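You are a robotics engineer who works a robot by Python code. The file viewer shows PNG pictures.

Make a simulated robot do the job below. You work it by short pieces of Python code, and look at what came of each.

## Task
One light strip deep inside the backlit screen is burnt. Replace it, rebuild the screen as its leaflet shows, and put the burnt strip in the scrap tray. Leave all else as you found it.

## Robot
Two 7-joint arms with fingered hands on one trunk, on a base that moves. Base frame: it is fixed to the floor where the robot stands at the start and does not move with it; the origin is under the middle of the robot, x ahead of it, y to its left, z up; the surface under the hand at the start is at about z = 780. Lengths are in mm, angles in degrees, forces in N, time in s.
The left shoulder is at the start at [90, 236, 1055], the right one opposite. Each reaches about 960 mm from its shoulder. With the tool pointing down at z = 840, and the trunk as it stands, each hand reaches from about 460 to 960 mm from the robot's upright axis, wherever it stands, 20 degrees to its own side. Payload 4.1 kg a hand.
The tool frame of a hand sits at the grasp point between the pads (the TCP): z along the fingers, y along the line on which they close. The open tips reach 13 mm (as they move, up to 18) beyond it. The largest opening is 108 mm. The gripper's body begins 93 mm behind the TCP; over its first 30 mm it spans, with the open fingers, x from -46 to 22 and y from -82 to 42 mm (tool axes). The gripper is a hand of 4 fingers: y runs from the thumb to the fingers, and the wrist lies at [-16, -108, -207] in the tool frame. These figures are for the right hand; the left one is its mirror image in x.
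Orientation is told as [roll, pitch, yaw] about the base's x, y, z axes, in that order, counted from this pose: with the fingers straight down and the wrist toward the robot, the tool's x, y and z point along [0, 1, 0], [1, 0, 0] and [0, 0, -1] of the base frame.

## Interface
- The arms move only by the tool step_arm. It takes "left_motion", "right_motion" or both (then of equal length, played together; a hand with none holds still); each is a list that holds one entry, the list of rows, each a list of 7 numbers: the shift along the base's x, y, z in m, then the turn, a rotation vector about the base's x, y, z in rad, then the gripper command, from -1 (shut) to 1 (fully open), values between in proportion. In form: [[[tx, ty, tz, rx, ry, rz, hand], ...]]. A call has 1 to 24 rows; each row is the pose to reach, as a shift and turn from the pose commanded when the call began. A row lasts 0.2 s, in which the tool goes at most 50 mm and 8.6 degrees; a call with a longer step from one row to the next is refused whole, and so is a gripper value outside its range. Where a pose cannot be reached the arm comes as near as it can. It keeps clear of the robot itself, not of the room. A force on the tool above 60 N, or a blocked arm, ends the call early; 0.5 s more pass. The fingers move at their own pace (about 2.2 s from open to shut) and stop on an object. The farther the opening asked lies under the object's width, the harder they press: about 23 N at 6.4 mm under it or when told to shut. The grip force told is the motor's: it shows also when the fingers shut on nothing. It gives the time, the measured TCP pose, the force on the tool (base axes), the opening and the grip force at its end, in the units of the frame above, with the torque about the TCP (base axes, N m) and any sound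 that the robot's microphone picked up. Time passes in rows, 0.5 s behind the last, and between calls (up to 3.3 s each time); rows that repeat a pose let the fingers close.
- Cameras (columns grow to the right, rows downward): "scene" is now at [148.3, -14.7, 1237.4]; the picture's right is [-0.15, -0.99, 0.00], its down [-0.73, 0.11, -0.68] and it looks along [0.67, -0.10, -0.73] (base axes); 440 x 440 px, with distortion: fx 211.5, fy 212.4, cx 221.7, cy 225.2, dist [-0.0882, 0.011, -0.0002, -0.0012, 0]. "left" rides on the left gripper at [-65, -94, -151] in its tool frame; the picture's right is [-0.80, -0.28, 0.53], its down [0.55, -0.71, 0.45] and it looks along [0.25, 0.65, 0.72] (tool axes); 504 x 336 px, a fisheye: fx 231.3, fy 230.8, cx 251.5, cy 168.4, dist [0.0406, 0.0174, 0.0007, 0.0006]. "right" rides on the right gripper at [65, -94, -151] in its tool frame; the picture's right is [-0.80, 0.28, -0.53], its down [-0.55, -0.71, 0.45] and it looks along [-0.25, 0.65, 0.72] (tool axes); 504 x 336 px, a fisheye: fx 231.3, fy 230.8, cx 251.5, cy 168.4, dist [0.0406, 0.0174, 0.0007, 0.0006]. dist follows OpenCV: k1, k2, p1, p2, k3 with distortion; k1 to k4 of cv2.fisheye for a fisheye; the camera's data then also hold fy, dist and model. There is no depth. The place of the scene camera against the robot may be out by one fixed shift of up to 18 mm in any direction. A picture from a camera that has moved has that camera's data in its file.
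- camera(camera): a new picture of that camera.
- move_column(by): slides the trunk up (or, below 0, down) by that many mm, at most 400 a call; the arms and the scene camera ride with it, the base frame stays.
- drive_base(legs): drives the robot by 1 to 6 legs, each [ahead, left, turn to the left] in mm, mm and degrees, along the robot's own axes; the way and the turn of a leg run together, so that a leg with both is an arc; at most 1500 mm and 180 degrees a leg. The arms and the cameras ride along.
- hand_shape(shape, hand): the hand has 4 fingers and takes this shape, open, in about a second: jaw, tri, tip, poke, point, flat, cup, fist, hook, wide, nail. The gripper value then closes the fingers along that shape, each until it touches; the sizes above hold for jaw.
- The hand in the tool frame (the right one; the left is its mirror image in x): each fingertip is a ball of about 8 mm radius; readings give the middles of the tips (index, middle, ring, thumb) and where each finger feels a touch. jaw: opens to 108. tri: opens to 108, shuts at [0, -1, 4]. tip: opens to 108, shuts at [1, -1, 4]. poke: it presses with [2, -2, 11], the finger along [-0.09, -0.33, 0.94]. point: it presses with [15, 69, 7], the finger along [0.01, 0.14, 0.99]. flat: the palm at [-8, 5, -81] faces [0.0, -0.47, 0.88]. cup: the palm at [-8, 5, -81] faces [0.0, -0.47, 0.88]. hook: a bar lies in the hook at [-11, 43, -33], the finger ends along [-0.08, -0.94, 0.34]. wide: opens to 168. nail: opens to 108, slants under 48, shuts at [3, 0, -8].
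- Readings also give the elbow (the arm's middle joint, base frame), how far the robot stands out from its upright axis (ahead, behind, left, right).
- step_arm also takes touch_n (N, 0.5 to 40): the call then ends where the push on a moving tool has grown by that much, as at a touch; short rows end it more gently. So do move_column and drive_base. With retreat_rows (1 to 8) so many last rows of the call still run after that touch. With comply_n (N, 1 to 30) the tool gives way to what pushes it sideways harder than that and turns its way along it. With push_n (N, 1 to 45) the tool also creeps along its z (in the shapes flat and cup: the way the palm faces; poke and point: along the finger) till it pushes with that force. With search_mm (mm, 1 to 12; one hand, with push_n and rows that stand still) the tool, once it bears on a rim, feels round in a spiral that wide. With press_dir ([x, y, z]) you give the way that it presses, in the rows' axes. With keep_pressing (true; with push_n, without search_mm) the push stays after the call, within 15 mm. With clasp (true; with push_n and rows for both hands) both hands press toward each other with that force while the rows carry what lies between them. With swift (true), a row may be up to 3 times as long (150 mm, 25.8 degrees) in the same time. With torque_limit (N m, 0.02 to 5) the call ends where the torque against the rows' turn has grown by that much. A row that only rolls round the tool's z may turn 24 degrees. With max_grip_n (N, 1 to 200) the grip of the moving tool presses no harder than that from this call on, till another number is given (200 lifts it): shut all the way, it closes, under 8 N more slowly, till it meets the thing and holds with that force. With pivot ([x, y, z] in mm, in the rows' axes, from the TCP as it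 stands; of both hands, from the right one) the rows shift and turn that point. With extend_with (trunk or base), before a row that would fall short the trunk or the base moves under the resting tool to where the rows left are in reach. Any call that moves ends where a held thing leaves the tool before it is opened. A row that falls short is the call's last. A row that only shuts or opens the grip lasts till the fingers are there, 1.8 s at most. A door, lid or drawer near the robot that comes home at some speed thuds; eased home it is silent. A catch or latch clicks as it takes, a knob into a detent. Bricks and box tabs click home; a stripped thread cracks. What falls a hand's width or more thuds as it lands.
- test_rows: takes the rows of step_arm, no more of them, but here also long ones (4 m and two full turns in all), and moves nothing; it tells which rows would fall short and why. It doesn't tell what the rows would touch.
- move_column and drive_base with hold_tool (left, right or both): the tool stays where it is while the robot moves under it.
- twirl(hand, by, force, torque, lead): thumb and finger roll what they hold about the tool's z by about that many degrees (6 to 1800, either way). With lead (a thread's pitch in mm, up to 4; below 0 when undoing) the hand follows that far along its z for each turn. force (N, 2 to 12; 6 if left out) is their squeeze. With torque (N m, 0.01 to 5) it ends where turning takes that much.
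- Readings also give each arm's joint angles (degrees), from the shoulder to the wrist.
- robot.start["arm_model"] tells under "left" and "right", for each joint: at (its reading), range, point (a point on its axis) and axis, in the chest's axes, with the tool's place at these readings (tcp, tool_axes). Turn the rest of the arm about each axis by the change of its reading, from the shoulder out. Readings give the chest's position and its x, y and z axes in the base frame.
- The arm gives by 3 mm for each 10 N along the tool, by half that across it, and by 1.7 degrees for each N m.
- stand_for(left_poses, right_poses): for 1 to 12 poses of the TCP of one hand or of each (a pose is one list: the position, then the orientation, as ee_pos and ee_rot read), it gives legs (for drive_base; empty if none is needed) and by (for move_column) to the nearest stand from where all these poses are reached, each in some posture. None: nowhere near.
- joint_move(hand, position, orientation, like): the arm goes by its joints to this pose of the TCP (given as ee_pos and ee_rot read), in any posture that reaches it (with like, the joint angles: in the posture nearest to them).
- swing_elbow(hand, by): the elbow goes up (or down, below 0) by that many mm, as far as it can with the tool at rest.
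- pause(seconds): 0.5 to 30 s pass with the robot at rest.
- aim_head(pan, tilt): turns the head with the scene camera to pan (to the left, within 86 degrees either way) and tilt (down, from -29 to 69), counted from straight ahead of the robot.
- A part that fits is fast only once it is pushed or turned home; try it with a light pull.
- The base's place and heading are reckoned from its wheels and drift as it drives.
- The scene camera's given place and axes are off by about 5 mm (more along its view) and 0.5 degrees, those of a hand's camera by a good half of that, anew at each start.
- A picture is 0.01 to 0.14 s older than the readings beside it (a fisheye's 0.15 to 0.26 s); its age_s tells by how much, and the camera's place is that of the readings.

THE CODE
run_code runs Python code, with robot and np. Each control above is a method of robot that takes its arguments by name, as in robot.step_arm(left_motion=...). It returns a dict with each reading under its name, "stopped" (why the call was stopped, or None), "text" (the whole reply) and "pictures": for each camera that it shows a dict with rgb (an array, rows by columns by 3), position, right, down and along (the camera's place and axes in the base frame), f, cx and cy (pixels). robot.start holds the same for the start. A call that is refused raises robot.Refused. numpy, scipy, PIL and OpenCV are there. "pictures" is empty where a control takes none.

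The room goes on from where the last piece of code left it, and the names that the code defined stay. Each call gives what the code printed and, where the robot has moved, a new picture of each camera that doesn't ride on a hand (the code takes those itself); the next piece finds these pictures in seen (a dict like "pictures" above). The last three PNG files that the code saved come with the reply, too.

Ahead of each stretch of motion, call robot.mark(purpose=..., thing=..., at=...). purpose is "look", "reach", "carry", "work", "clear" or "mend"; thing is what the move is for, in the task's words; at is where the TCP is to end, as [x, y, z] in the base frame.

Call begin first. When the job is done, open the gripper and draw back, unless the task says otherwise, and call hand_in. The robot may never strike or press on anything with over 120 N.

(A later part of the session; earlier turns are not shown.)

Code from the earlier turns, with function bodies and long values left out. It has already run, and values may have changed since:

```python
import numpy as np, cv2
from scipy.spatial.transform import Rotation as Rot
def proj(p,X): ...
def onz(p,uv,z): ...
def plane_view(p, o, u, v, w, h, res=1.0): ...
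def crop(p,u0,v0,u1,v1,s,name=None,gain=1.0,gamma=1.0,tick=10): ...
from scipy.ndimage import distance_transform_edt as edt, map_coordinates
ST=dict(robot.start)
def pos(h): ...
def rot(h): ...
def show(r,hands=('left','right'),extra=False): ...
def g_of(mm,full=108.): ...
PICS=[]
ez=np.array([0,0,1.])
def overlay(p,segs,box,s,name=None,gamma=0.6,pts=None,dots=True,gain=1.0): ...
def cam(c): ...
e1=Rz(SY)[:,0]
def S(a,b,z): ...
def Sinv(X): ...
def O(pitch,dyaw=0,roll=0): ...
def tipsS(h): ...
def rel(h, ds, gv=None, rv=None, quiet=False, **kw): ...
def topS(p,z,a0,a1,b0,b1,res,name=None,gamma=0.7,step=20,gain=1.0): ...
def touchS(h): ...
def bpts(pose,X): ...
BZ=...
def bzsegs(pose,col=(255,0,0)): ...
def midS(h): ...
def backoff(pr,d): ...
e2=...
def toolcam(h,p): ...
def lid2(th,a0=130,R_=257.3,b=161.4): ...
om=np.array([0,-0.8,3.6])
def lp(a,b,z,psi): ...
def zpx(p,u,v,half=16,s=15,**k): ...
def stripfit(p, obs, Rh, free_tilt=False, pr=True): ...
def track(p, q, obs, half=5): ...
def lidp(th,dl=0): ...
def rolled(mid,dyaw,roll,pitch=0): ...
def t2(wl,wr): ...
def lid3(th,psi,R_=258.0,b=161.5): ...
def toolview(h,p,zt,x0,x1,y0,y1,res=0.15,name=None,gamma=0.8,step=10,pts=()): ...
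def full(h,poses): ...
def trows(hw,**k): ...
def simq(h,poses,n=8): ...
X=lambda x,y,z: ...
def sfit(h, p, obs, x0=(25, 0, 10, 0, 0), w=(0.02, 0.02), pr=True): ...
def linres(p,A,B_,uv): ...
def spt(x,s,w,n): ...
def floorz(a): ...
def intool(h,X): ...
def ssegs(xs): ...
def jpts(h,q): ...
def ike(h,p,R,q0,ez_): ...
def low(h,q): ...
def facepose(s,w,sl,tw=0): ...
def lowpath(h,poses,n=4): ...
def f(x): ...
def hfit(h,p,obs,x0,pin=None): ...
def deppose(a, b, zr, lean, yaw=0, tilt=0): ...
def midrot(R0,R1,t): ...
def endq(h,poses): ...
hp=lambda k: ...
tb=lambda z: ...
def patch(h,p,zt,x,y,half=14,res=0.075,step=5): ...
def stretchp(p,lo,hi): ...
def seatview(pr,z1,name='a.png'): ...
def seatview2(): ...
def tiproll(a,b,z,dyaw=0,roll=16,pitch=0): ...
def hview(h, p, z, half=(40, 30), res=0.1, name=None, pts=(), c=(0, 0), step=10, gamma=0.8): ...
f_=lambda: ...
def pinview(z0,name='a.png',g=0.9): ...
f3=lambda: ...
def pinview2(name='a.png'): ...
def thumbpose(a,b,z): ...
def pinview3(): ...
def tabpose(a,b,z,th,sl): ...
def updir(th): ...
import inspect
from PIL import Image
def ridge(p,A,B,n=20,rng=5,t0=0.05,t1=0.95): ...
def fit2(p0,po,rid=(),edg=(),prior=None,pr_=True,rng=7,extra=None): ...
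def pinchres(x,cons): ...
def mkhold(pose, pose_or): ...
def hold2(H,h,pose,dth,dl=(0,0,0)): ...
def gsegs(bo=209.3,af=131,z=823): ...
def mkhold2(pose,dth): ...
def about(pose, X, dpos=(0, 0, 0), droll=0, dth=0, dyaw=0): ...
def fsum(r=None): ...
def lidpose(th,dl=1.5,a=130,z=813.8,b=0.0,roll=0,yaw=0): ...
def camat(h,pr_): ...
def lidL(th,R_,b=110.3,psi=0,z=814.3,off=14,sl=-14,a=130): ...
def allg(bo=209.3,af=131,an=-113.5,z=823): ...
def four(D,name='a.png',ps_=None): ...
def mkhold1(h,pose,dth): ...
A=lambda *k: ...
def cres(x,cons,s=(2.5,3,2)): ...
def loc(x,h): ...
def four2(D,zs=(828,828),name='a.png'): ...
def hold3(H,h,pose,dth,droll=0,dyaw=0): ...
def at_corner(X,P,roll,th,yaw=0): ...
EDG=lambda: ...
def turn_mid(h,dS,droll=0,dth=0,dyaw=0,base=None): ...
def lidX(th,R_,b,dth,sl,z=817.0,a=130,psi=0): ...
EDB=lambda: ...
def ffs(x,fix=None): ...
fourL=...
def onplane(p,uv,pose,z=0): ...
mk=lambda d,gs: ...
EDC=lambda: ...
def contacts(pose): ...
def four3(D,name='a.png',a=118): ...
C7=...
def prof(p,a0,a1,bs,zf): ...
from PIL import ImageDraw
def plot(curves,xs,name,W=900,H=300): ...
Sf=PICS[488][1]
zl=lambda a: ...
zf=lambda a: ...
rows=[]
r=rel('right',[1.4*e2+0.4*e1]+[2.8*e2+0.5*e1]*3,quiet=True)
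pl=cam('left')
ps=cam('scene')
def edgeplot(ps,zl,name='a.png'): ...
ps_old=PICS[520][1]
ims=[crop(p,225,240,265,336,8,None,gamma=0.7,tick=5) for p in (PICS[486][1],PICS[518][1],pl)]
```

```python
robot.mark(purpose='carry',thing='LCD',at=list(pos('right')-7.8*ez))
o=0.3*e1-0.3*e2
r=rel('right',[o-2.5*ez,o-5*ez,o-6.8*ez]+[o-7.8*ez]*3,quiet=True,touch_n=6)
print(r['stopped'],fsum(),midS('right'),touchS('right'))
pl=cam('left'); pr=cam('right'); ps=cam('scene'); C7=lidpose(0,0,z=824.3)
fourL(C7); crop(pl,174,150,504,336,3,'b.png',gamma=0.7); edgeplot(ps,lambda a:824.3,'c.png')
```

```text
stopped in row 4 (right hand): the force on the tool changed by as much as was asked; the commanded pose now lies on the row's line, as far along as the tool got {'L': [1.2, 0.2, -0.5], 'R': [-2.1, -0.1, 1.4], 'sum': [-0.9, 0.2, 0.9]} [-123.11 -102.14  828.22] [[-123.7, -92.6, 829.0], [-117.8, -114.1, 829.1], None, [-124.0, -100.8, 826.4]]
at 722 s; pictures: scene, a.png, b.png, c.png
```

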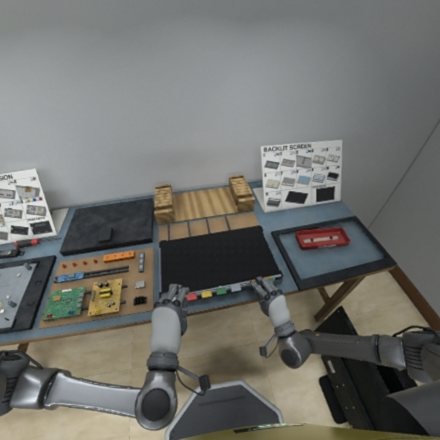

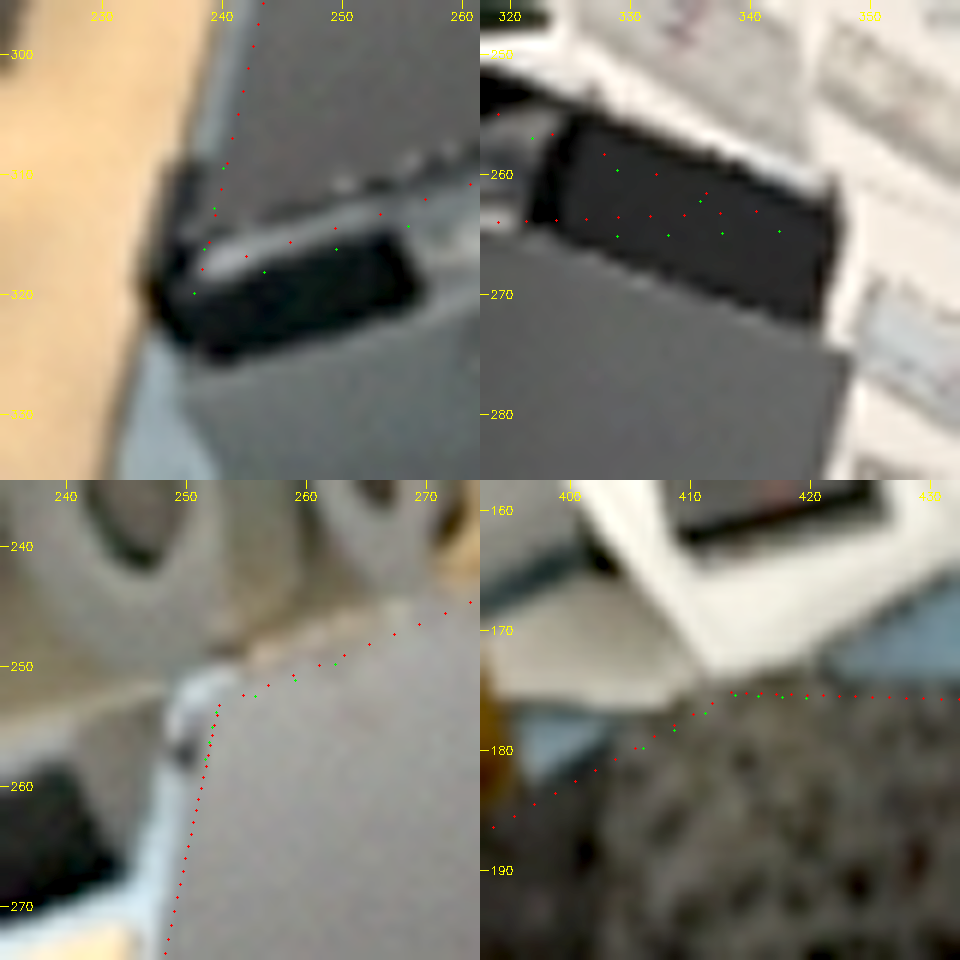

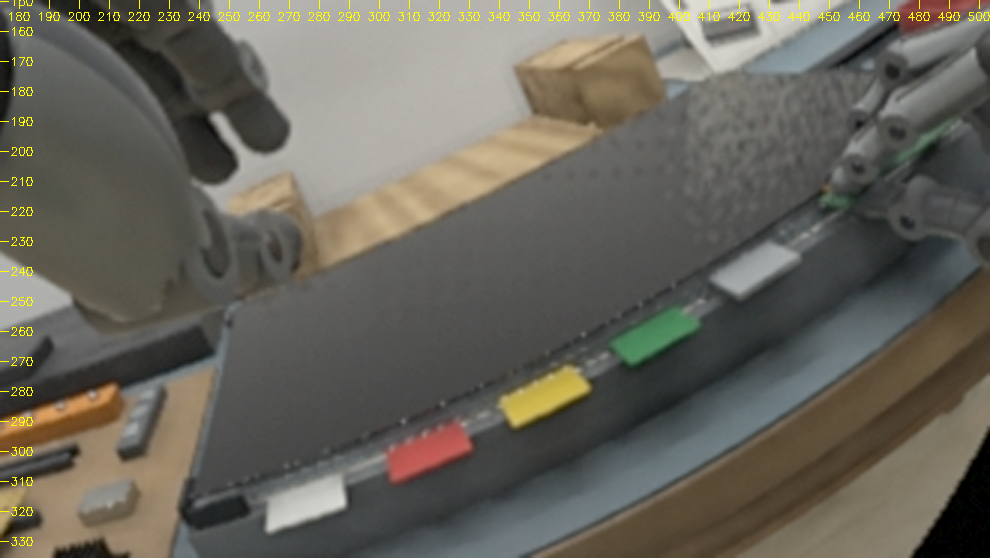

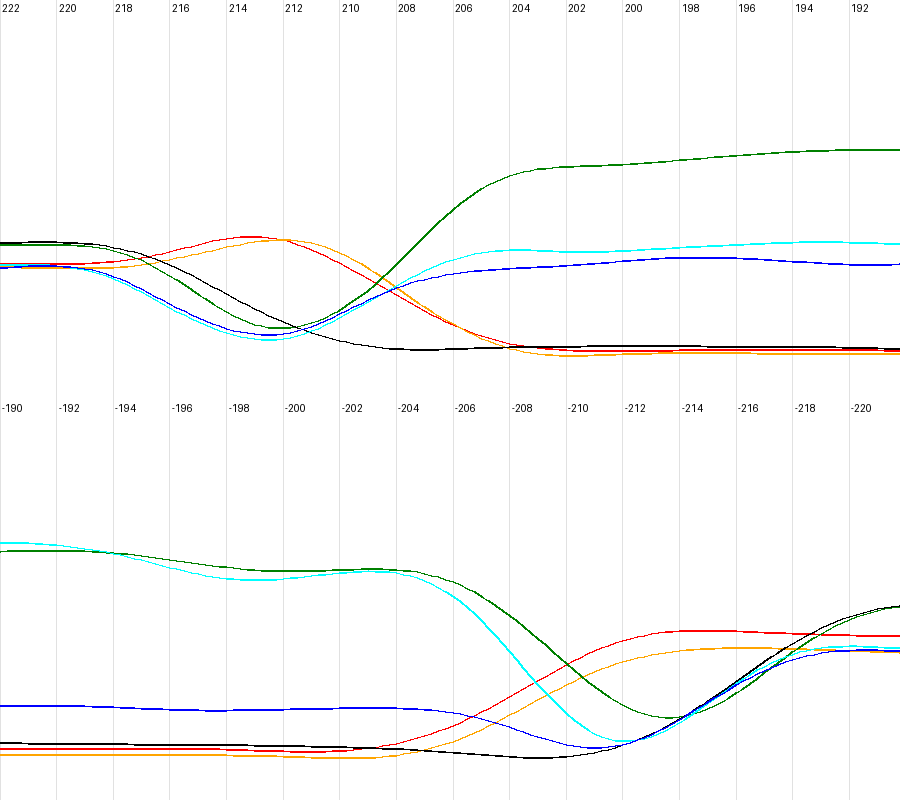

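```python
pl=cam('left'); pr=cam('right'); ps=cam('scene')
def profa(p,b0,b1,as_,z,ch=None):
    im=p['rgb'].astype(float); im=im.mean(2) if ch is None else im[...,ch]; bb_=np.linspace(b0,b1,25)
    return np.array([map_coordinates(im,proj(p,np.array([S(a,b,z) for b in bb_]))[:,::-1].T,order=3).mean() for a in as_])
as_=np.arange(116,150,0.25); rows=[]
for (g0,g1),(m0,m1) in (((190,203),(95,165)),((-203,-190),(-165,-95))):
    cur=[(profa(Sf,g0,g1,as_,823),'green'),(profa(Sf,m0,m1,as_,821.5),'cyan'),(profa(ps_old,g0,g1,as_,823),'gray'),(profa(ps,g0,g1,as_,823),'black'),(profa(ps_old,m0,m1,as_,824.3),'orange'),(profa(ps,m0,m1,as_,824.3),'red')]
    rows.append(plot(cur,as_,None,H=400))
Image.fromarray(np.vstack(rows)).save('a.png')
as2=np.arange(-130,-96,0.25); rows=[]
for (m0,m1) in ((-5,25),(-200,-185)):
    cur=[(profa(Sf,m0,m1,as2,821.5),'green'),(profa(ps_old,m0,m1,as2,832),'orange'),(profa(ps,m0,m1,as2,828),'red')]
    rows.append(plot(cur,as2,None,H=400))
Image.fromarray(np.vstack(rows)).save('b.png')
print(tipsS('right'),touchS('right'),ST['right_ee_pos'])
```

```text
[[-123.   -92.3  833.8]
 [-117.3 -114.2  834. ]
 [-186.6 -145.1  843.4]
 [-126.1 -101.   822.5]] [[-123.7, -92.6, 829.0], [-117.8, -114.1, 829.1], None, [-124.0, -100.8, 826.4]] [476.1, -156.9, 831.6]
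at 722 s; pictures: a.png, b.png
```

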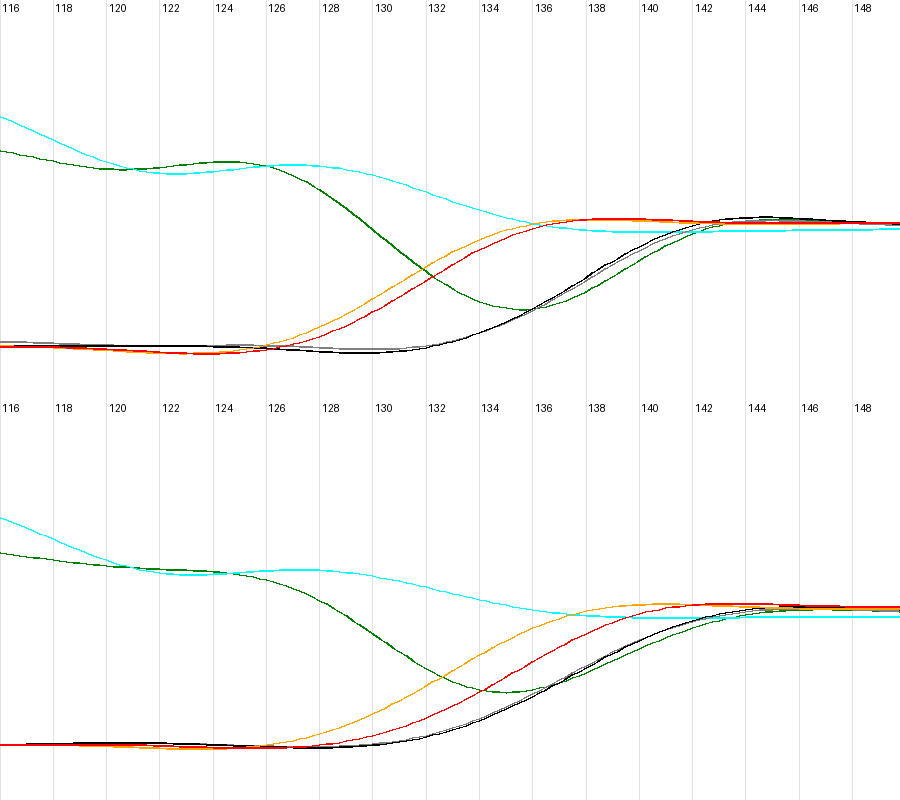

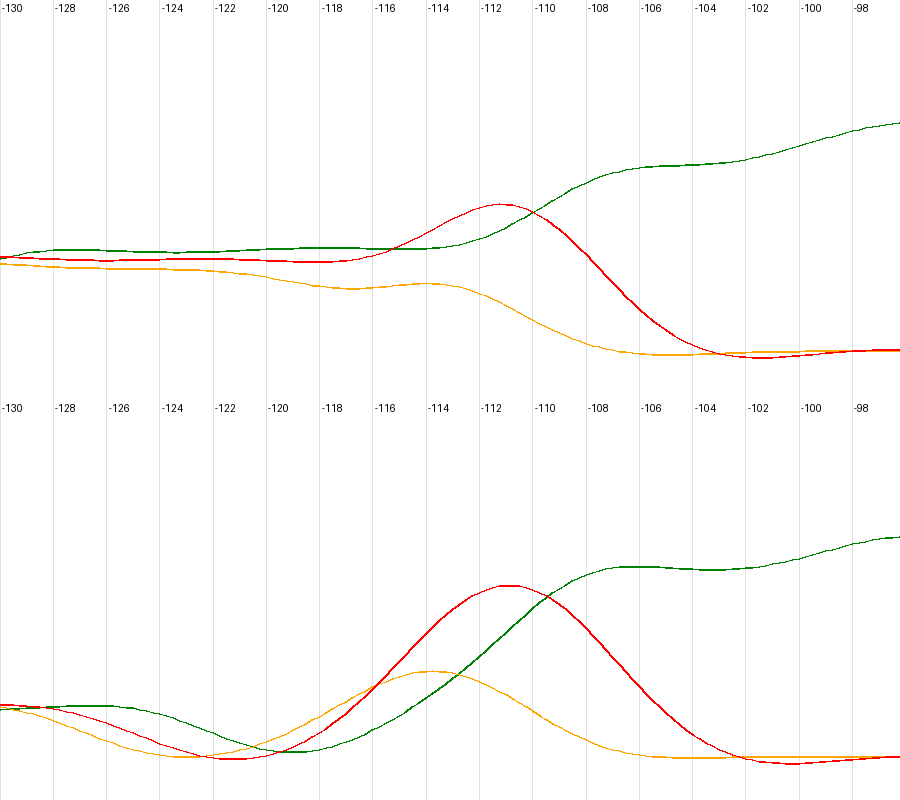

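```python
robot.mark(purpose='mend',thing='LCD',at=list(pos('right')-3.5*e1))
r=rel('right',[-1.8*e1+0.3*ez]+[-3.5*e1]*3,quiet=True)
print(r['stopped'],fsum(),midS('right'),touchS('right'))
pl=cam('left'); pr=cam('right'); ps=cam('scene')
def halfpt(xs,c,k=10):
    lo,hi=c[:k].mean(),c[-k:].mean(); m=(lo+hi)/2; i=np.argmax((c-m)*np.sign(hi-lo)>0); return round(float(np.interp(m,*( (c[i-1:i+1],xs[i-1:i+1]) if hi>lo else (c[i-1:i+1][::-1],xs[i-1:i+1][::-1])))),1)
def lcd_edges(p,zfar=824.3,znear=824.3):
    zl=lambda a:zfar+(znear-zfar)*(130-a)/241
    o={'far':[halfpt(as_,profa(p,m0,m1,as_,zfar)) for m0,m1 in ((95,165),(-165,-95))]}
    bl=np.arange(198,214.1,0.25); br=np.arange(-198,-218.1,-0.25)
    o['left']=[halfpt(bl,prof(p,a0,a1,bl,zl),6) for a0,a1 in ((50,100),(-80,-30))]; o['right']=[halfpt(br,prof(p,a0,a1,br,zl)) for a0,a1 in ((50,100),(-80,-30))]
    return o
print(lcd_edges(ps_old,824.3,832),lcd_edges(PICS[-4][1],824.3,828),lcd_edges(ps,824.3,828))
fourL(C7)
```

```text
None {'L': [0.0, -0.2, 0.0], 'R': [0.6, 0.2, -1.3], 'sum': [0.6, 0.0, -1.3]} [-127.76 -101.11  827.12] [[-127.4, -91.8, 828.4], [-123.0, -111.4, 827.2], None, [-130.0, -101.2, 825.6]]
{'far': [130.9, 132.6], 'left': [202.6, 202.7], 'right': [-211.3, -210.5]} {'far': [131.8, 135.1], 'left': [207.9, 206.8], 'right': [-208.0, -207.6]} {'far': [129.1, 129.4], 'left': [206.7, 207.6], 'right': [-207.5, -206.9]}
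at 723 s; pictures: scene, a.png
```

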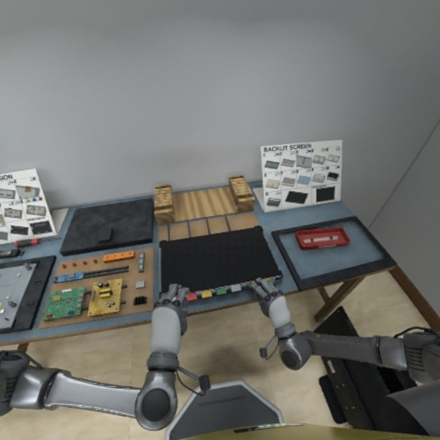

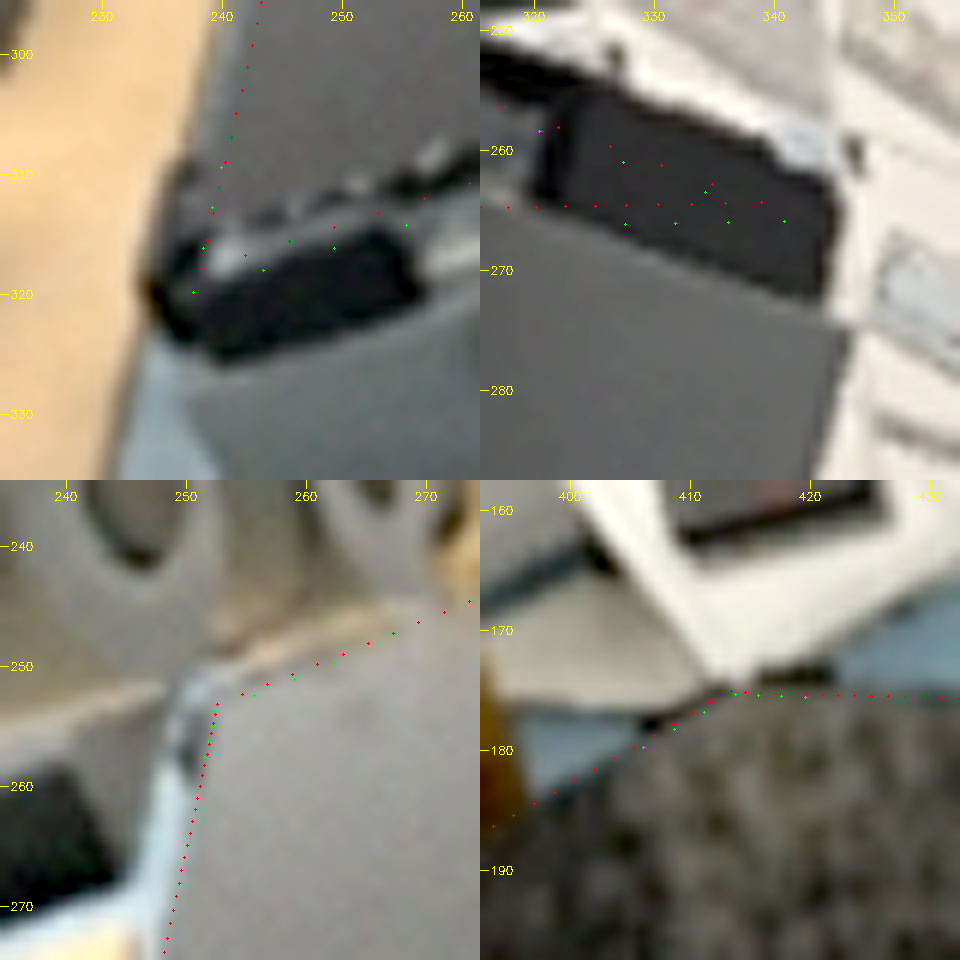

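```python
robot.mark(purpose='carry',thing='LCD',at=list(pos('right')-4.6*ez+0.8*e1))
o=0.8*e1-0.4*e2
r=rel('right',[o*0.7-1.8*ez,o-3.5*ez]+[o-4.6*ez]*3,quiet=True)
print(r['stopped'],fsum(),midS('right'),touchS('right'))
pl=cam('left'); pr=cam('right'); ps=cam('scene'); print(lcd_edges(ps))
fourL(C7); crop(pl,174,150,504,336,3,'b.png',gamma=0.7); crop(pr,0,100,400,300,2.5,'c.png',gamma=0.6)
```

```text
None {'L': [0.5, 0.0, 0.2], 'R': [-2.1, 0.4, 5.2], 'sum': [-1.6, 0.5, 5.4]} [-126.48 -102.87  824.44] [[-127.9, -92.5, 825.9], [-121.2, -115.9, 825.9], None, [-127.3, -99.9, 821.9]]
{'far': [128.8, 129.4], 'left': [207.2, 207.0], 'right': [-208.2, -208.0]}
at 725 s; pictures: scene, a.png, b.png, c.png
```

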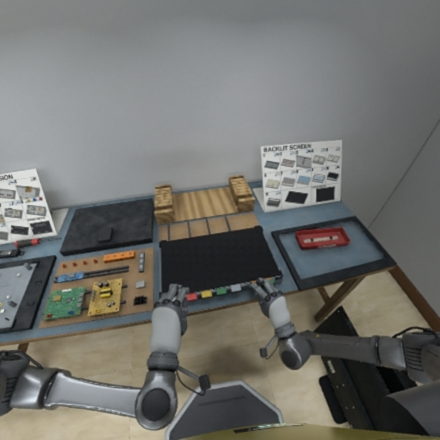

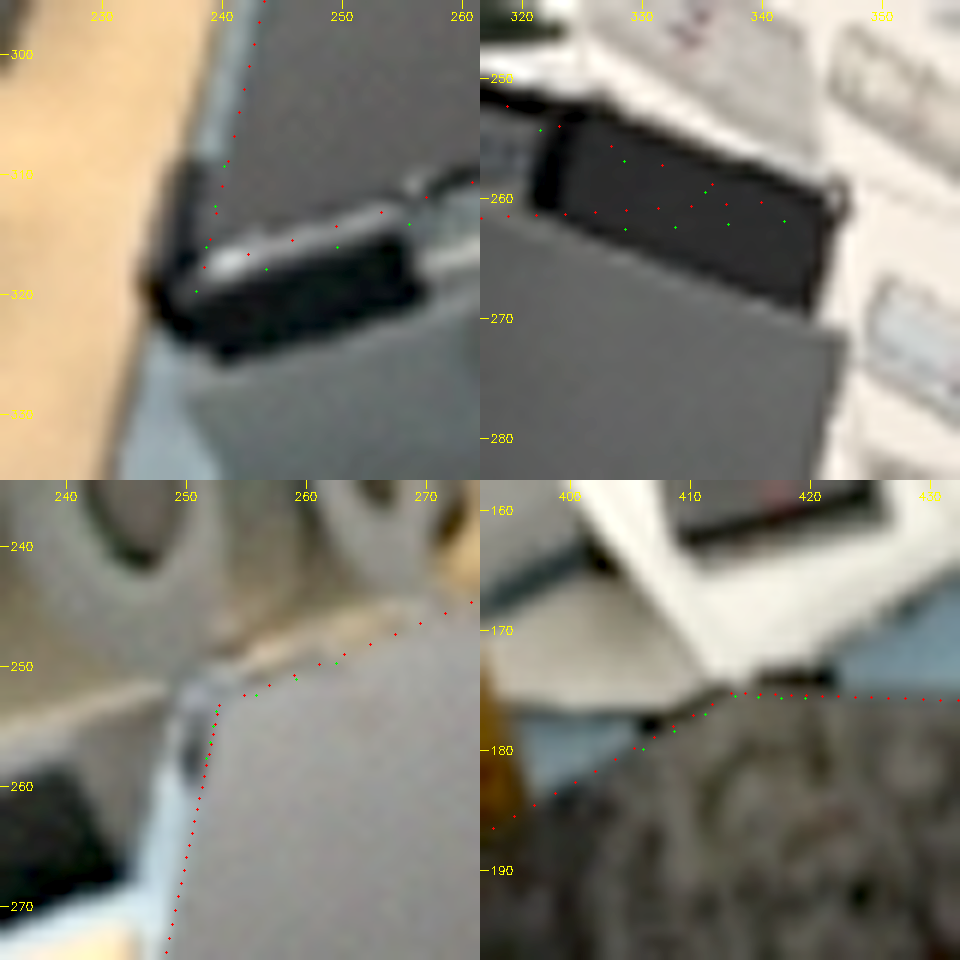

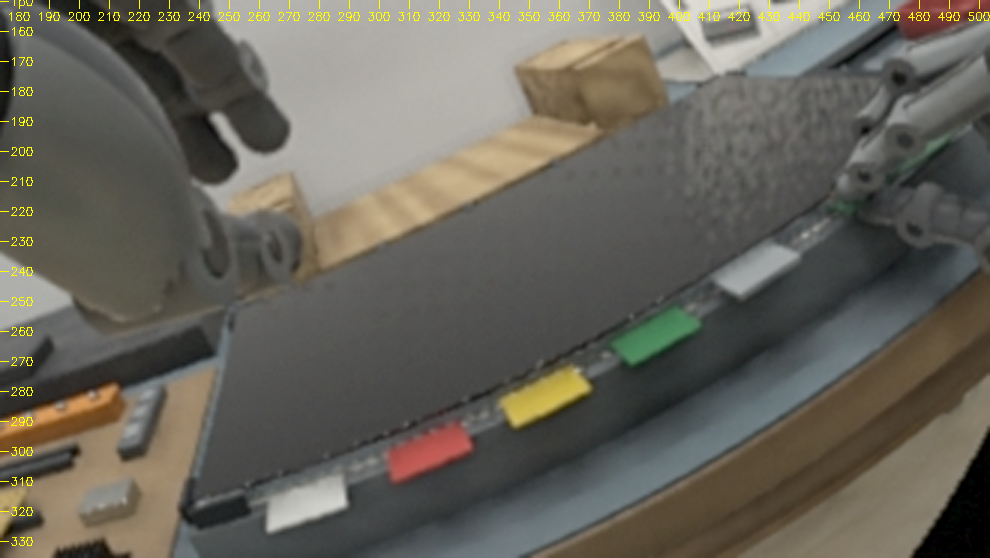

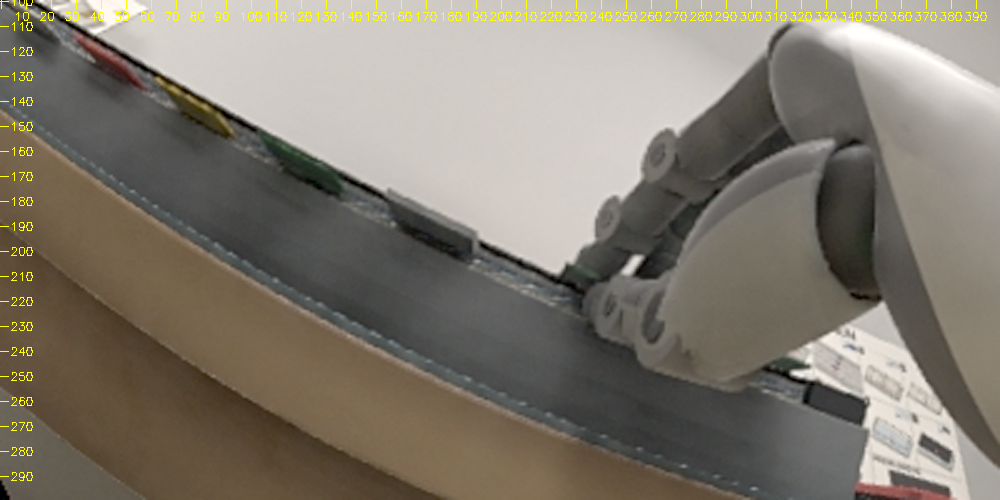

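```python
print(BZ); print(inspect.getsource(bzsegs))
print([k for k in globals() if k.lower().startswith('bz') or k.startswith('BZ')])
ps=cam('scene')
topS(ps,794.3,-200,180,-760,-200,0.55,'a.png',gamma=0.7,step=40)
```

```text
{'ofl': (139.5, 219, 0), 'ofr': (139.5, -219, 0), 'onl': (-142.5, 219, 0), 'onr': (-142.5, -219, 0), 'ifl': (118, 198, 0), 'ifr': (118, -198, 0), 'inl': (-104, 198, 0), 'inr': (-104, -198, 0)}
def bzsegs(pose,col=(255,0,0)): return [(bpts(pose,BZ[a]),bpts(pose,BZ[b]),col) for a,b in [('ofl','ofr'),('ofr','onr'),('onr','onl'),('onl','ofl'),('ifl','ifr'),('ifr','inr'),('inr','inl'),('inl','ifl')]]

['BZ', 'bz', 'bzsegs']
at 725 s; pictures: a.png
```

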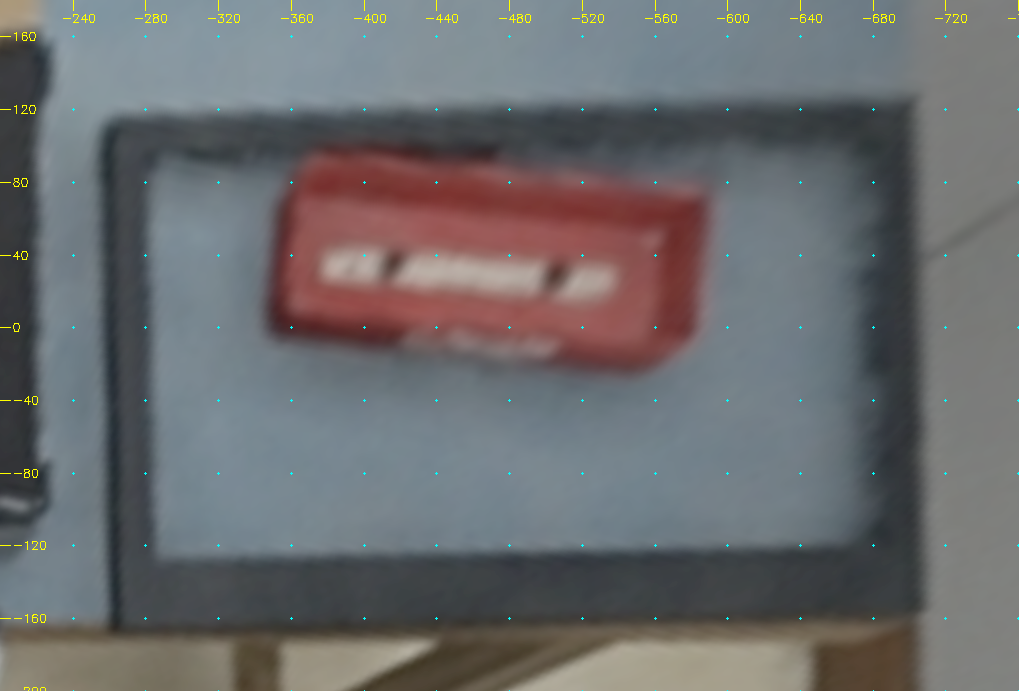

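```python
Z0=A(-22,-485,794.3,0,0,1.3)
cands=[]
for i in range(380,len(PICS)):
    c,p=PICS[i]
    if c=='scene': continue
    uv=proj(p,bpts(Z0,[BZ[k] for k in ('ofl','onl','ofr','onr')]))
    v=(bpts(Z0,[BZ[k] for k in ('ofl','onl','ofr','onr')])-p['position'])@np.array(p['along'])
    ok=(uv[:,0]>5)&(uv[:,0]<499)&(uv[:,1]>5)&(uv[:,1]<331)&(v>0)
    if ok.sum()>=2 and p['position'][2]>900: cands.append((i,c,ok.astype(int).tolist(),Sinv(p['position']).round(0).tolist()))
print(cands)
print(Sinv(onz(ps,A(392,272),0)),Sinv(onz(ps,A(438,338),0)),Sinv(onz(ps,A(397,266),779.3)),Sinv(onz(ps,A(345,203),779.3)))
E=lambda a,b:(BZ[a],BZ[b])
ed=[(ps,*E('onl','ofl'),{}),(ps,*E('inl','ifl'),{}),(ps,*E('inl','inr'),{}),(ps,*E('ofl','ofr'),{}),(ps,*E('ofr','onr'),{})]
Z1=fit2(Z0,[],edg=ed,prior=[10,10,0.01,0.001,0.001,3])
overlay(ps,bzsegs(Z1),(260,205,410,300),6.5,'a.png',gamma=0.7)
```

```text
[(380, 'right', [1, 0, 1, 0], [-361.0, -100.0, 977.0]), (382, 'right', [1, 0, 1, 0], [-361.0, -100.0, 977.0]), (384, 'right', [1, 0, 1, 0], [-360.0, -100.0, 977.0]), (386, 'right', [1, 0, 1, 0], [-360.0, -100.0, 977.0]), (389, 'right', [1, 0, 1, 0], [-360.0, -100.0, 977.0]), (392, 'right', [1, 0, 1, 0], [-360.0, -100.0, 977.0]), (394, 'right', [1, 0, 1, 0], [-360.0, -100.0, 977.0]), (397, 'right', [1, 0, 1, 0], [-360.0, -100.0, 977.0]), (400, 'right', [1, 0, 1, 0], [-360.0, -100.0, 977.0]), (403, 'right', [1, 0, 1, 0], [-360.0, -100.0, 977.0]), (406, 'right', [1, 0, 1, 0], [-360.0, -99.0, 977.0]), (408, 'right', [1, 0, 1, 0], [-360.0, -100.0, 977.0]), (410, 'right', [1, 0, 1, 0], [-360.0, -100.0, 977.0]), (413, 'right', [1, 0, 1, 0], [-360.0, -100.0, 977.0]), (415, 'right', [1, 0, 1, 0], [-360.0, -100.0, 977.0]), (417, 'right', [1, 0, 1, 0], [-361.0, -100.0, 977.0]), (420, 'right', [1, 0, 1,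 0], [-361.0, -100.0, 977.0]), (422, 'right', [1, 0, 1, 0], [-360.0, -100.0, 976.0]), (426, 'right', [1, 0, 1, 0], [-360.0, -100.0, 976.0]), (429, 'right', [1, 0, 1, 0], [-360.0, -100.0, 976.0]), (432, 'right', [1, 0, 1, 0], [-360.0, -100.0, 977.0]), (435, 'right', [1, 0, 1, 0], [-360.0, -100.0, 977.0]), (438, 'right', [1, 0, 1, 0], [-361.0, -100.0, 977.0]), (440, 'right', [1, 0, 1, 0], [-361.0, -100.0, 977.0]), (443, 'right', [1, 0, 1, 0], [-360.0, -100.0, 977.0]), (445, 'right', [1, 0, 1, 0], [-360.0, -100.0, 976.0]), (447, 'right', [1, 0, 1, 0], [-360.0, -100.0, 976.0])]
[  105.27 -1500.41    -0.  ] [ -436.44 -1469.28     0.  ] [-161.22 -717.71  779.3 ] [ 231.93 -724.6   779.3 ]
pose [ -19.3 -480.3  794.3   -0.    -0.     1. ] pts [] edges [(10, 1.0), (10, -0.2), (10, -0.1), (10, 0.1), (10, 1.0)]
at 725 s; pictures: a.png
```

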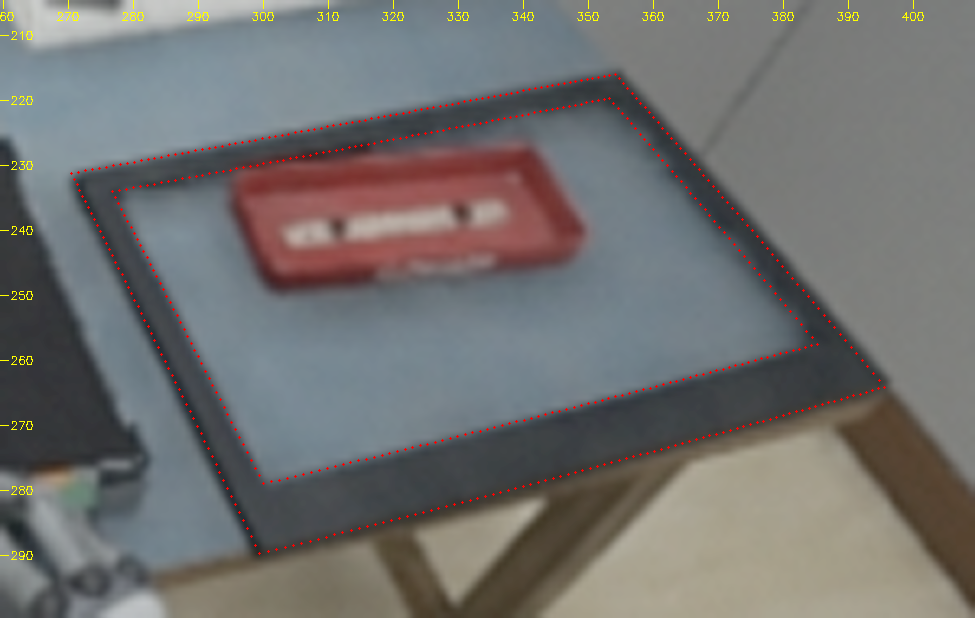

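```python
def barpose(mid,dyaw,pitch,sl):
    R=O(pitch,dyaw)@Rot.from_euler('y',sl,degrees=True).as_matrix(); return S(*mid)-R@om,R
def brief(t): return [k[:230] for k in t.split('\n') if 'fingertips' not in k]
pickL=Sinv(bpts(Z1,(-17,208.5,-3.5))); pickR=Sinv(bpts(Z1,(-17,-208.5,-3.5))); print(pickL,pickR)
for h,m,opts in (('left',pickL,[(-89,-8,0),(-89,-8,8),(-89,-8,-8),(-89,-16,0)]),('right',pickR,[(-89,8,0),(-89,0,0),(-89,8,12),(-89,8,-12),(91,-8,0)])):
    for dy,pt,sl in opts:
        w=barpose(m,dy,pt,sl); wr_=w[0]+w[1]@A(-16 if h=='right' else 16,-108,-207)
        up=(w[0]+A(0,0,120),w[1])
        print(h,dy,pt,sl,'wrist',Sinv(wr_).round(0),brief(full(h,[backoff((pos(h),rot(h)),35),up,w])))
```

```text
[ -40.06 -272.14  790.8 ] [ -32.5  -689.07  790.8 ]
left -89 -8 0 wrist [ -26. -136.  984.] ['every row is in reach']
left -89 -8 8 wrist [ -56. -137.  985.] ['every row is in reach']
left -89 -8 -8 wrist [   3. -137.  980.] ['left hand would fall short: row 3 (row 3: joint 3 at its end (1 is at the shoulder); short by 45.0 mm and 0.0 degrees; the last pose is in reach with the trunk moved by -50.0 mm; with extend_with the robot looks for a place from w']
left -89 -16 0 wrist [ -27. -111.  964.] ['every row is in reach']
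right -89 8 0 wrist [ -50. -613. 1014.] ['every row is in reach']
right -89 0 0 wrist [ -50. -582. 1001.] ['every row is in reach']
right -89 8 12 wrist [ -93. -612. 1006.] ['every row is in reach']
right -89 8 -12 wrist [  -6. -612. 1013.] ['right hand would fall short: row 3 (row 3: the arm is stretched; short by 45.0 mm and 0.0 degrees; the last pose is in reach with the trunk moved by -50.0 mm; with extend_with the robot looks for a place from which the rows are in']
right 91 -8 0 wrist [ -14. -824.  984.] ['right hand would fall short: row 2, 3 (row 2: joint 7 at its end (1 is at the shoulder); short by 422.0 mm and 71.0 degrees; no clear posture reaches the last pose from here; it does with the base 141.0 mm ahead and -141.0 to the ']
at 725 s; pictures: scene
```

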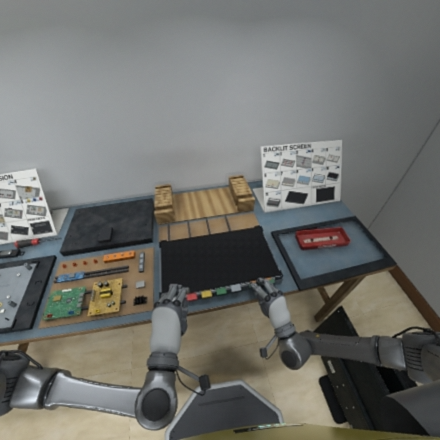

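```python
i0=[i for i,(c,p) in enumerate(PICS) if c=='right' and abs(Sinv(p['position'])[0]-97)<3 and abs(Sinv(p['position'])[2]-1237)<3]; print(i0)
print([(i,c,Sinv(p['position']).round(0).tolist()) for i,(c,p) in enumerate(PICS)][i0[-1]-2:i0[-1]+16])
print(ST['left_fingertips'],ST['left_opening'])
```

```text
[333, 336]
[(334, 'scene', [-432.0, 71.0, 1485.0]), (335, 'left', [78.0, 85.0, 1208.0]), (336, 'right', [97.0, -87.0, 1237.0]), (337, 'scene', [-432.0, 71.0, 1485.0]), (338, 'left', [92.0, 91.0, 1164.0]), (339, 'right', [143.0, -77.0, 1209.0]), (340, 'left', [91.0, 90.0, 1165.0]), (341, 'right', [143.0, -77.0, 1209.0]), (342, 'left', [153.0, 91.0, 1194.0]), (343, 'right', [143.0, -78.0, 1209.0]), (344, 'left', [153.0, 91.0, 1194.0]), (345, 'right', [143.0, -78.0, 1209.0]), (346, 'left', [152.0, 91.0, 1194.0]), (347, 'right', [154.0, -81.0, 1175.0]), (348, 'left', [96.0, 91.0, 1462.0]), (349, 'right', [97.0, -82.0, 1442.0]), (350, 'scene', [-431.0, 71.0, 1485.0]), (351, 'left', [96.0, 91.0, 1462.0])]
[[-8.3, 15.5, 4.3], [8.9, 15.5, 4.6], [27.4, -7.8, -59.3], [-0.1, -17.7, 2.8]] 17.0
at 725 s; pictures: none, as the robot has not moved
```

```python
def sideview(p,pose,x=0,y0=-110,y1=70,z0=-130,z1=30,res=0.35,gamma=0.7):
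    P,R=pose; im=plane_view(p,P+R@A(x,y0,z0),R[:,1],R[:,2],y1-y0,z1-z0,res); im=(255*np.clip((im/255.)**gamma,0,1)).astype(np.uint8).copy()
    for y in range(int(np.ceil(y0/20)*20),y1,20):
        cv2.putText(im,str(y),(int((y-y0)/res)-10,12),0,0.4,(255,255,0),1)
        for z in range(int(np.ceil(z0/20)*20),z1,20): cv2.circle(im,(int((y-y0)/res),int((z-z0)/res)),1,(0,255,255),-1)
    for z in range(int(np.ceil(z0/20)*20),z1,20): cv2.putText(im,str(z),(2,int((z-z0)/res)+4),0,0.4,(255,255,0),1)
    return im
def poseof(h,p):
    tc=toolcam(h,p); Mt=np.array([tc['right'],tc['down'],tc['along']]); Mw=np.array([p['right'],p['down'],p['along']]); R=Mw.T@Mt
    return p['position']-R@tc['position'],R
i1=PICS[344][1]; iR=PICS[345][1]
a_=sideview(PICS[335][1],poseof('right',PICS[336][1]))
b_=sideview(pr,poseof('left',pl))
c_=sideview(PICS[489][1],poseof('right',PICS[490][1]))
d_=sideview(pl,poseof('left',pl),x=3)
Image.fromarray(np.vstack([np.hstack([a_,c_]),np.hstack([sideview(PICS[490][1],poseof('left',PICS[489][1])),d_])])).save('a.png')
```

```text
at 725 s; pictures: a.png
```

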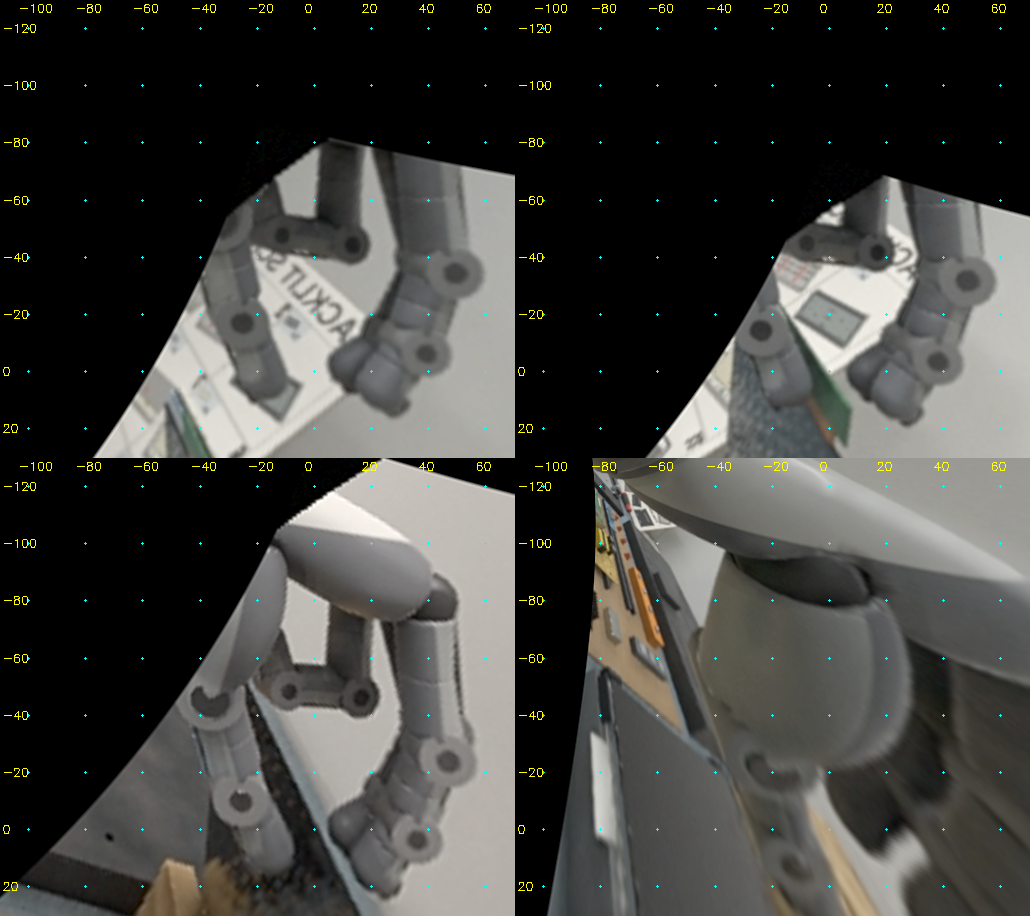

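```python
pr0=(pos('right'),rot('right'))
oL=(-89,-8,6); oR=(-89,0,6)
hL=barpose(pickL+A(0,2,62),*oL); hR=barpose(pickR+A(0,0,45),*oR); G36=g_of(36)
wr=[backoff(pr0,14),backoff(pr0,32),tabpose(-172,-140,868,26,13),barpose((-150,-330,915),-34,-36,10)+(g_of(24),),barpose((-75,-590,895),-76,-8,7)+(g_of(33),),hR+(G36,)]
wl=[tabpose(-182,120,951,38.5,-14),tabpose(-180,115,953,39,-14),barpose((-165,85,958),-6,-47,-11),barpose((-125,-20,950),-32,-33,-4)+(g_of(24),),barpose((-65,-205,915),-74,-14,4)+(g_of(33),),hL+(G36,)]
vv=[14,22,36,46,46,28]
n,t=trows({'left':wl,'right':wr},v=vv,w=8,hold=2); print(n,t)
print(simq('left',wl)); print(simq('right',wr))
lowpath('right',wr[1:],n=2)
```

```text
23 ['every row is in reach']
[([21.0, 38.0, -93.0, 122.0, -71.0, -89.0, 107.0], np.float64(0.0)), ([19.0, 38.0, -91.0, 122.0, -71.0, -87.0, 105.0], np.float64(0.0)), ([20.0, 35.0, -87.0, 124.0, -64.0, -81.0, 98.0], np.float64(0.0)), ([34.0, 30.0, -83.0, 122.0, -31.0, -67.0, 82.0], np.float64(0.0)), ([72.0, 13.0, -96.0, 89.0, 22.0, -30.0, 59.0], np.float64(0.0)), ([88.0, -7.0, -124.0, 59.0, 53.0, 2.0, 48.0], np.float64(0.2))]
[([22.0, 42.0, -93.0, 79.0, -97.0, -90.0, 152.0], np.float64(0.0)), ([20.0, 43.0, -93.0, 81.0, -99.0, -91.0, 151.0], np.float64(0.0)), ([21.0, 55.0, -95.0, 99.0, -90.0, -84.0, 145.0], np.float64(0.0)), ([18.0, 75.0, -83.0, 126.0, -42.0, -86.0, 134.0], np.float64(0.0)), ([30.0, 81.0, -67.0, 100.0, 26.0, -68.0, 129.0], np.float64(0.0)), ([38.0, 67.0, -67.0, 62.0, 44.0, -58.0, 114.0], np.float64(0.0))]
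[  13.   42.  -78.   79. -108.  -81.  154.] [[-393.0, -106.0, 782.0], [-339.0, -221.0, 710.0]] [-361. -173.  775.]
[  14.   43.  -82.   81. -106.  -84.  152.] [[-408.0, -112.0, 788.0], [-353.0, -224.0, 713.0]] [-376. -177.  779.]
[  13.   49.  -83.   91. -101.  -80.  148.] [[-417.0, -128.0, 837.0], [-370.0, -235.0, 751.0]] [-390. -190.  819.]
[ 13.  55. -83.  99. -96. -76. 145.] [[-422.0, -143.0, 886.0], [-384.0, -246.0, 789.0]] [-400. -203.  860.]
[  9.  64. -79. 114. -72. -78. 137.] [[-384.0, -177.0, 983.0], [-400.0, -263.0, 865.0]] [-393. -227.  938.]
[ 10.  73. -72. 125. -44. -83. 129.] [[-315.0, -228.0, 1066.0], [-378.0, -279.0, 944.0]] [-351. -258. 1017.]
[ 14.  80. -62. 119. -10. -76. 134.] [[-201.0, -341.0, 1091.0], [-299.0, -351.0, 982.0]] [-258. -347. 1054.]
[ 23.  79. -56.  99.  24. -71. 124.] [[-97.0, -505.0, 1112.0], [-186.0, -443.0, 1014.0]] [-148. -469. 1085.]
[ 27.  73. -56.  83.  32. -66. 119.] [[-69.0, -574.0, 1090.0], [-140.0, -488.0, 994.0]] [-110. -524. 1065.]
[ 33.  64. -57.  61.  40. -61. 109.] [[-49.0, -644.0, 1065.0], [-90.0, -537.0, 974.0]] [ -73. -582. 1044.]
at 725 s; pictures: scene
```

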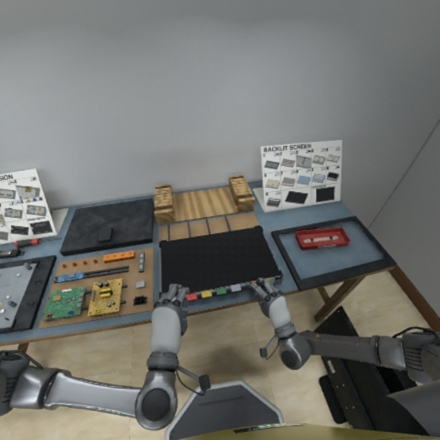

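```python
import inspect
ps=cam('scene'); pl=cam('left'); pr=cam('right')
from PIL import Image
def savep(p,name,sc=2):
    Image.fromarray(p['rgb']).resize((p['rgb'].shape[1]*sc,p['rgb'].shape[0]*sc),Image.LANCZOS).save(name)
savep(ps,'s.png'); savep(pl,'l.png'); savep(pr,'r.png')
show(ST); print(tipsS('left'),tipsS('right'))
for w in wl: print('L',Sinv(w[0]+w[1]@om).round(1), w[2:] )
for w in wr: print('R',Sinv(w[0]+w[1]@om).round(1), w[2:] )
```

```text
t 724.8 stopped: None
  left [402.4, 65.0, 951.8] [-14.5, -51.8, 3.8] F [-0.7, -0.6, 0.3] T [0.0, 0.05, 0.0] open 17.0 gf 0.1
  right [472.7, -157.5, 827.8] [14.0, -75.8, 3.6] F [-2.4, 0.2, 6.9] T [-0.09, -0.2, 0.09] open 0.3 gf 22.9
  * right joints allow a turn about the tool's z of : [30.0, -170.0]
  * stopped in row 6 (right hand) : the force on the tool changed by as much as was asked; the commanded pose now lies on the row's line, as far along as the tool got
  * heard : snap
  * stopped in row 9 (right hand) : the force on the tool changed by as much as was asked; the commanded pose now lies on the row's line, as far along as the tool got
  * left joints allow a turn about the tool's z of : [180.0, -120.0]
  * stopped in row 7 (right hand) : the force on the tool changed by as much as was asked; the commanded pose now lies on the row's line, as far along as the tool got
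  * stopped in row 8 (right hand) : the force on the tool changed by as much as was asked; the commanded pose now lies on the row's line, as far along as the tool got
  * stopped in row 5 (right hand) : the held thing left the tool; the commanded pose is now the measured one
  * stopped in row 3 (right hand) : the held thing left the tool; the commanded pose is now the measured one
  * stopped in row 3 (left hand) : the force on the tool changed by as much as was asked; the commanded pose now lies on the row's line, as far along as the tool got
  * stopped in row 8 (left hand) : the force on the tool changed by as much as was asked; the commanded pose now lies on the row's line, as far along as the tool got
  * stopped in row 1 (left hand) : the held thing left the tool; the commanded pose is now the measured one
  * stopped in row 2 (right hand) : the force on the tool changed by as much as was asked; the commanded pose now lies on the row's line, as far along as the tool got
  * left hand out of reach, approached as far as the arm can : row 11 (row 11: joint 7 at its end (1 is at the shoulder); short by 16.0 mm and 6.0 degrees)
  * stopped in row 5 (left hand) : the held thing left the tool; the commanded pose is now the measured one
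  * the left forearm leant on something, up to 28 N : 
  * stops so far : 1
  * stopped in row 9 (left hand) : the arm was blocked (forearm on something outside); the commanded pose is now the measured one
  * stopped in row 7 (left hand) : the force on the tool changed by as much as was asked; the commanded pose now lies on the row's line, as far along as the tool got
  * stopped in row 10 (right hand) : the force on the tool changed by as much as was asked; the commanded pose now lies on the row's line, as far along as the tool got
  * stopped in row 4 (left hand) : the force on the tool changed by as much as was asked; the commanded pose now lies on the row's line, as far along as the tool got
  * stopped in row 4 (right hand) : the force on the tool changed by as much as was asked; the commanded pose now lies on the row's line, as far along as the tool got
  * left_mean force : [0.48, 0.07, 0.21]
  * right_mean force : [-2.11, 0.29, 5.24]
  * right_touch : [[9.4, -1.6, 4.0], [-14.9, 0.1, 4.6], None, [1.9, -5.3, 3.7]]
[[-174.7  114.6  962.7]
 [-171.2  131.2  959.8]
 [-230.8  164.8  976.9]
 [-194.8  122.8  936.2]] [[-126.4  -92.7  830. ]
 [-120.4 -116.   830.3]
 [-189.9 -145.6  839.8]
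 [-129.6 -101.4  818.7]]
L [-182.  120.  951.] ()
L [-180.  115.  953.] ()
L [-165.   85.  958.] ()
L [-125.  -20.  950.] (-0.5555555555555556,)
L [ -65. -205.  915.] (-0.38888888888888884,)
L [ -40.1 -270.1  852.8] (-0.33333333333333337,)
R [-139.  -105.2  829.5] ()
R [-156.  -109.6  833.8] ()
R [-172. -140.  868.] ()
R [-150. -330.  915.] (-0.5555555555555556,)
R [ -75. -590.  895.] (-0.38888888888888884,)
R [ -32.5 -689.1  835.8] (-0.33333333333333337,)
at 725 s; pictures: s.png, l.png, r.png
```

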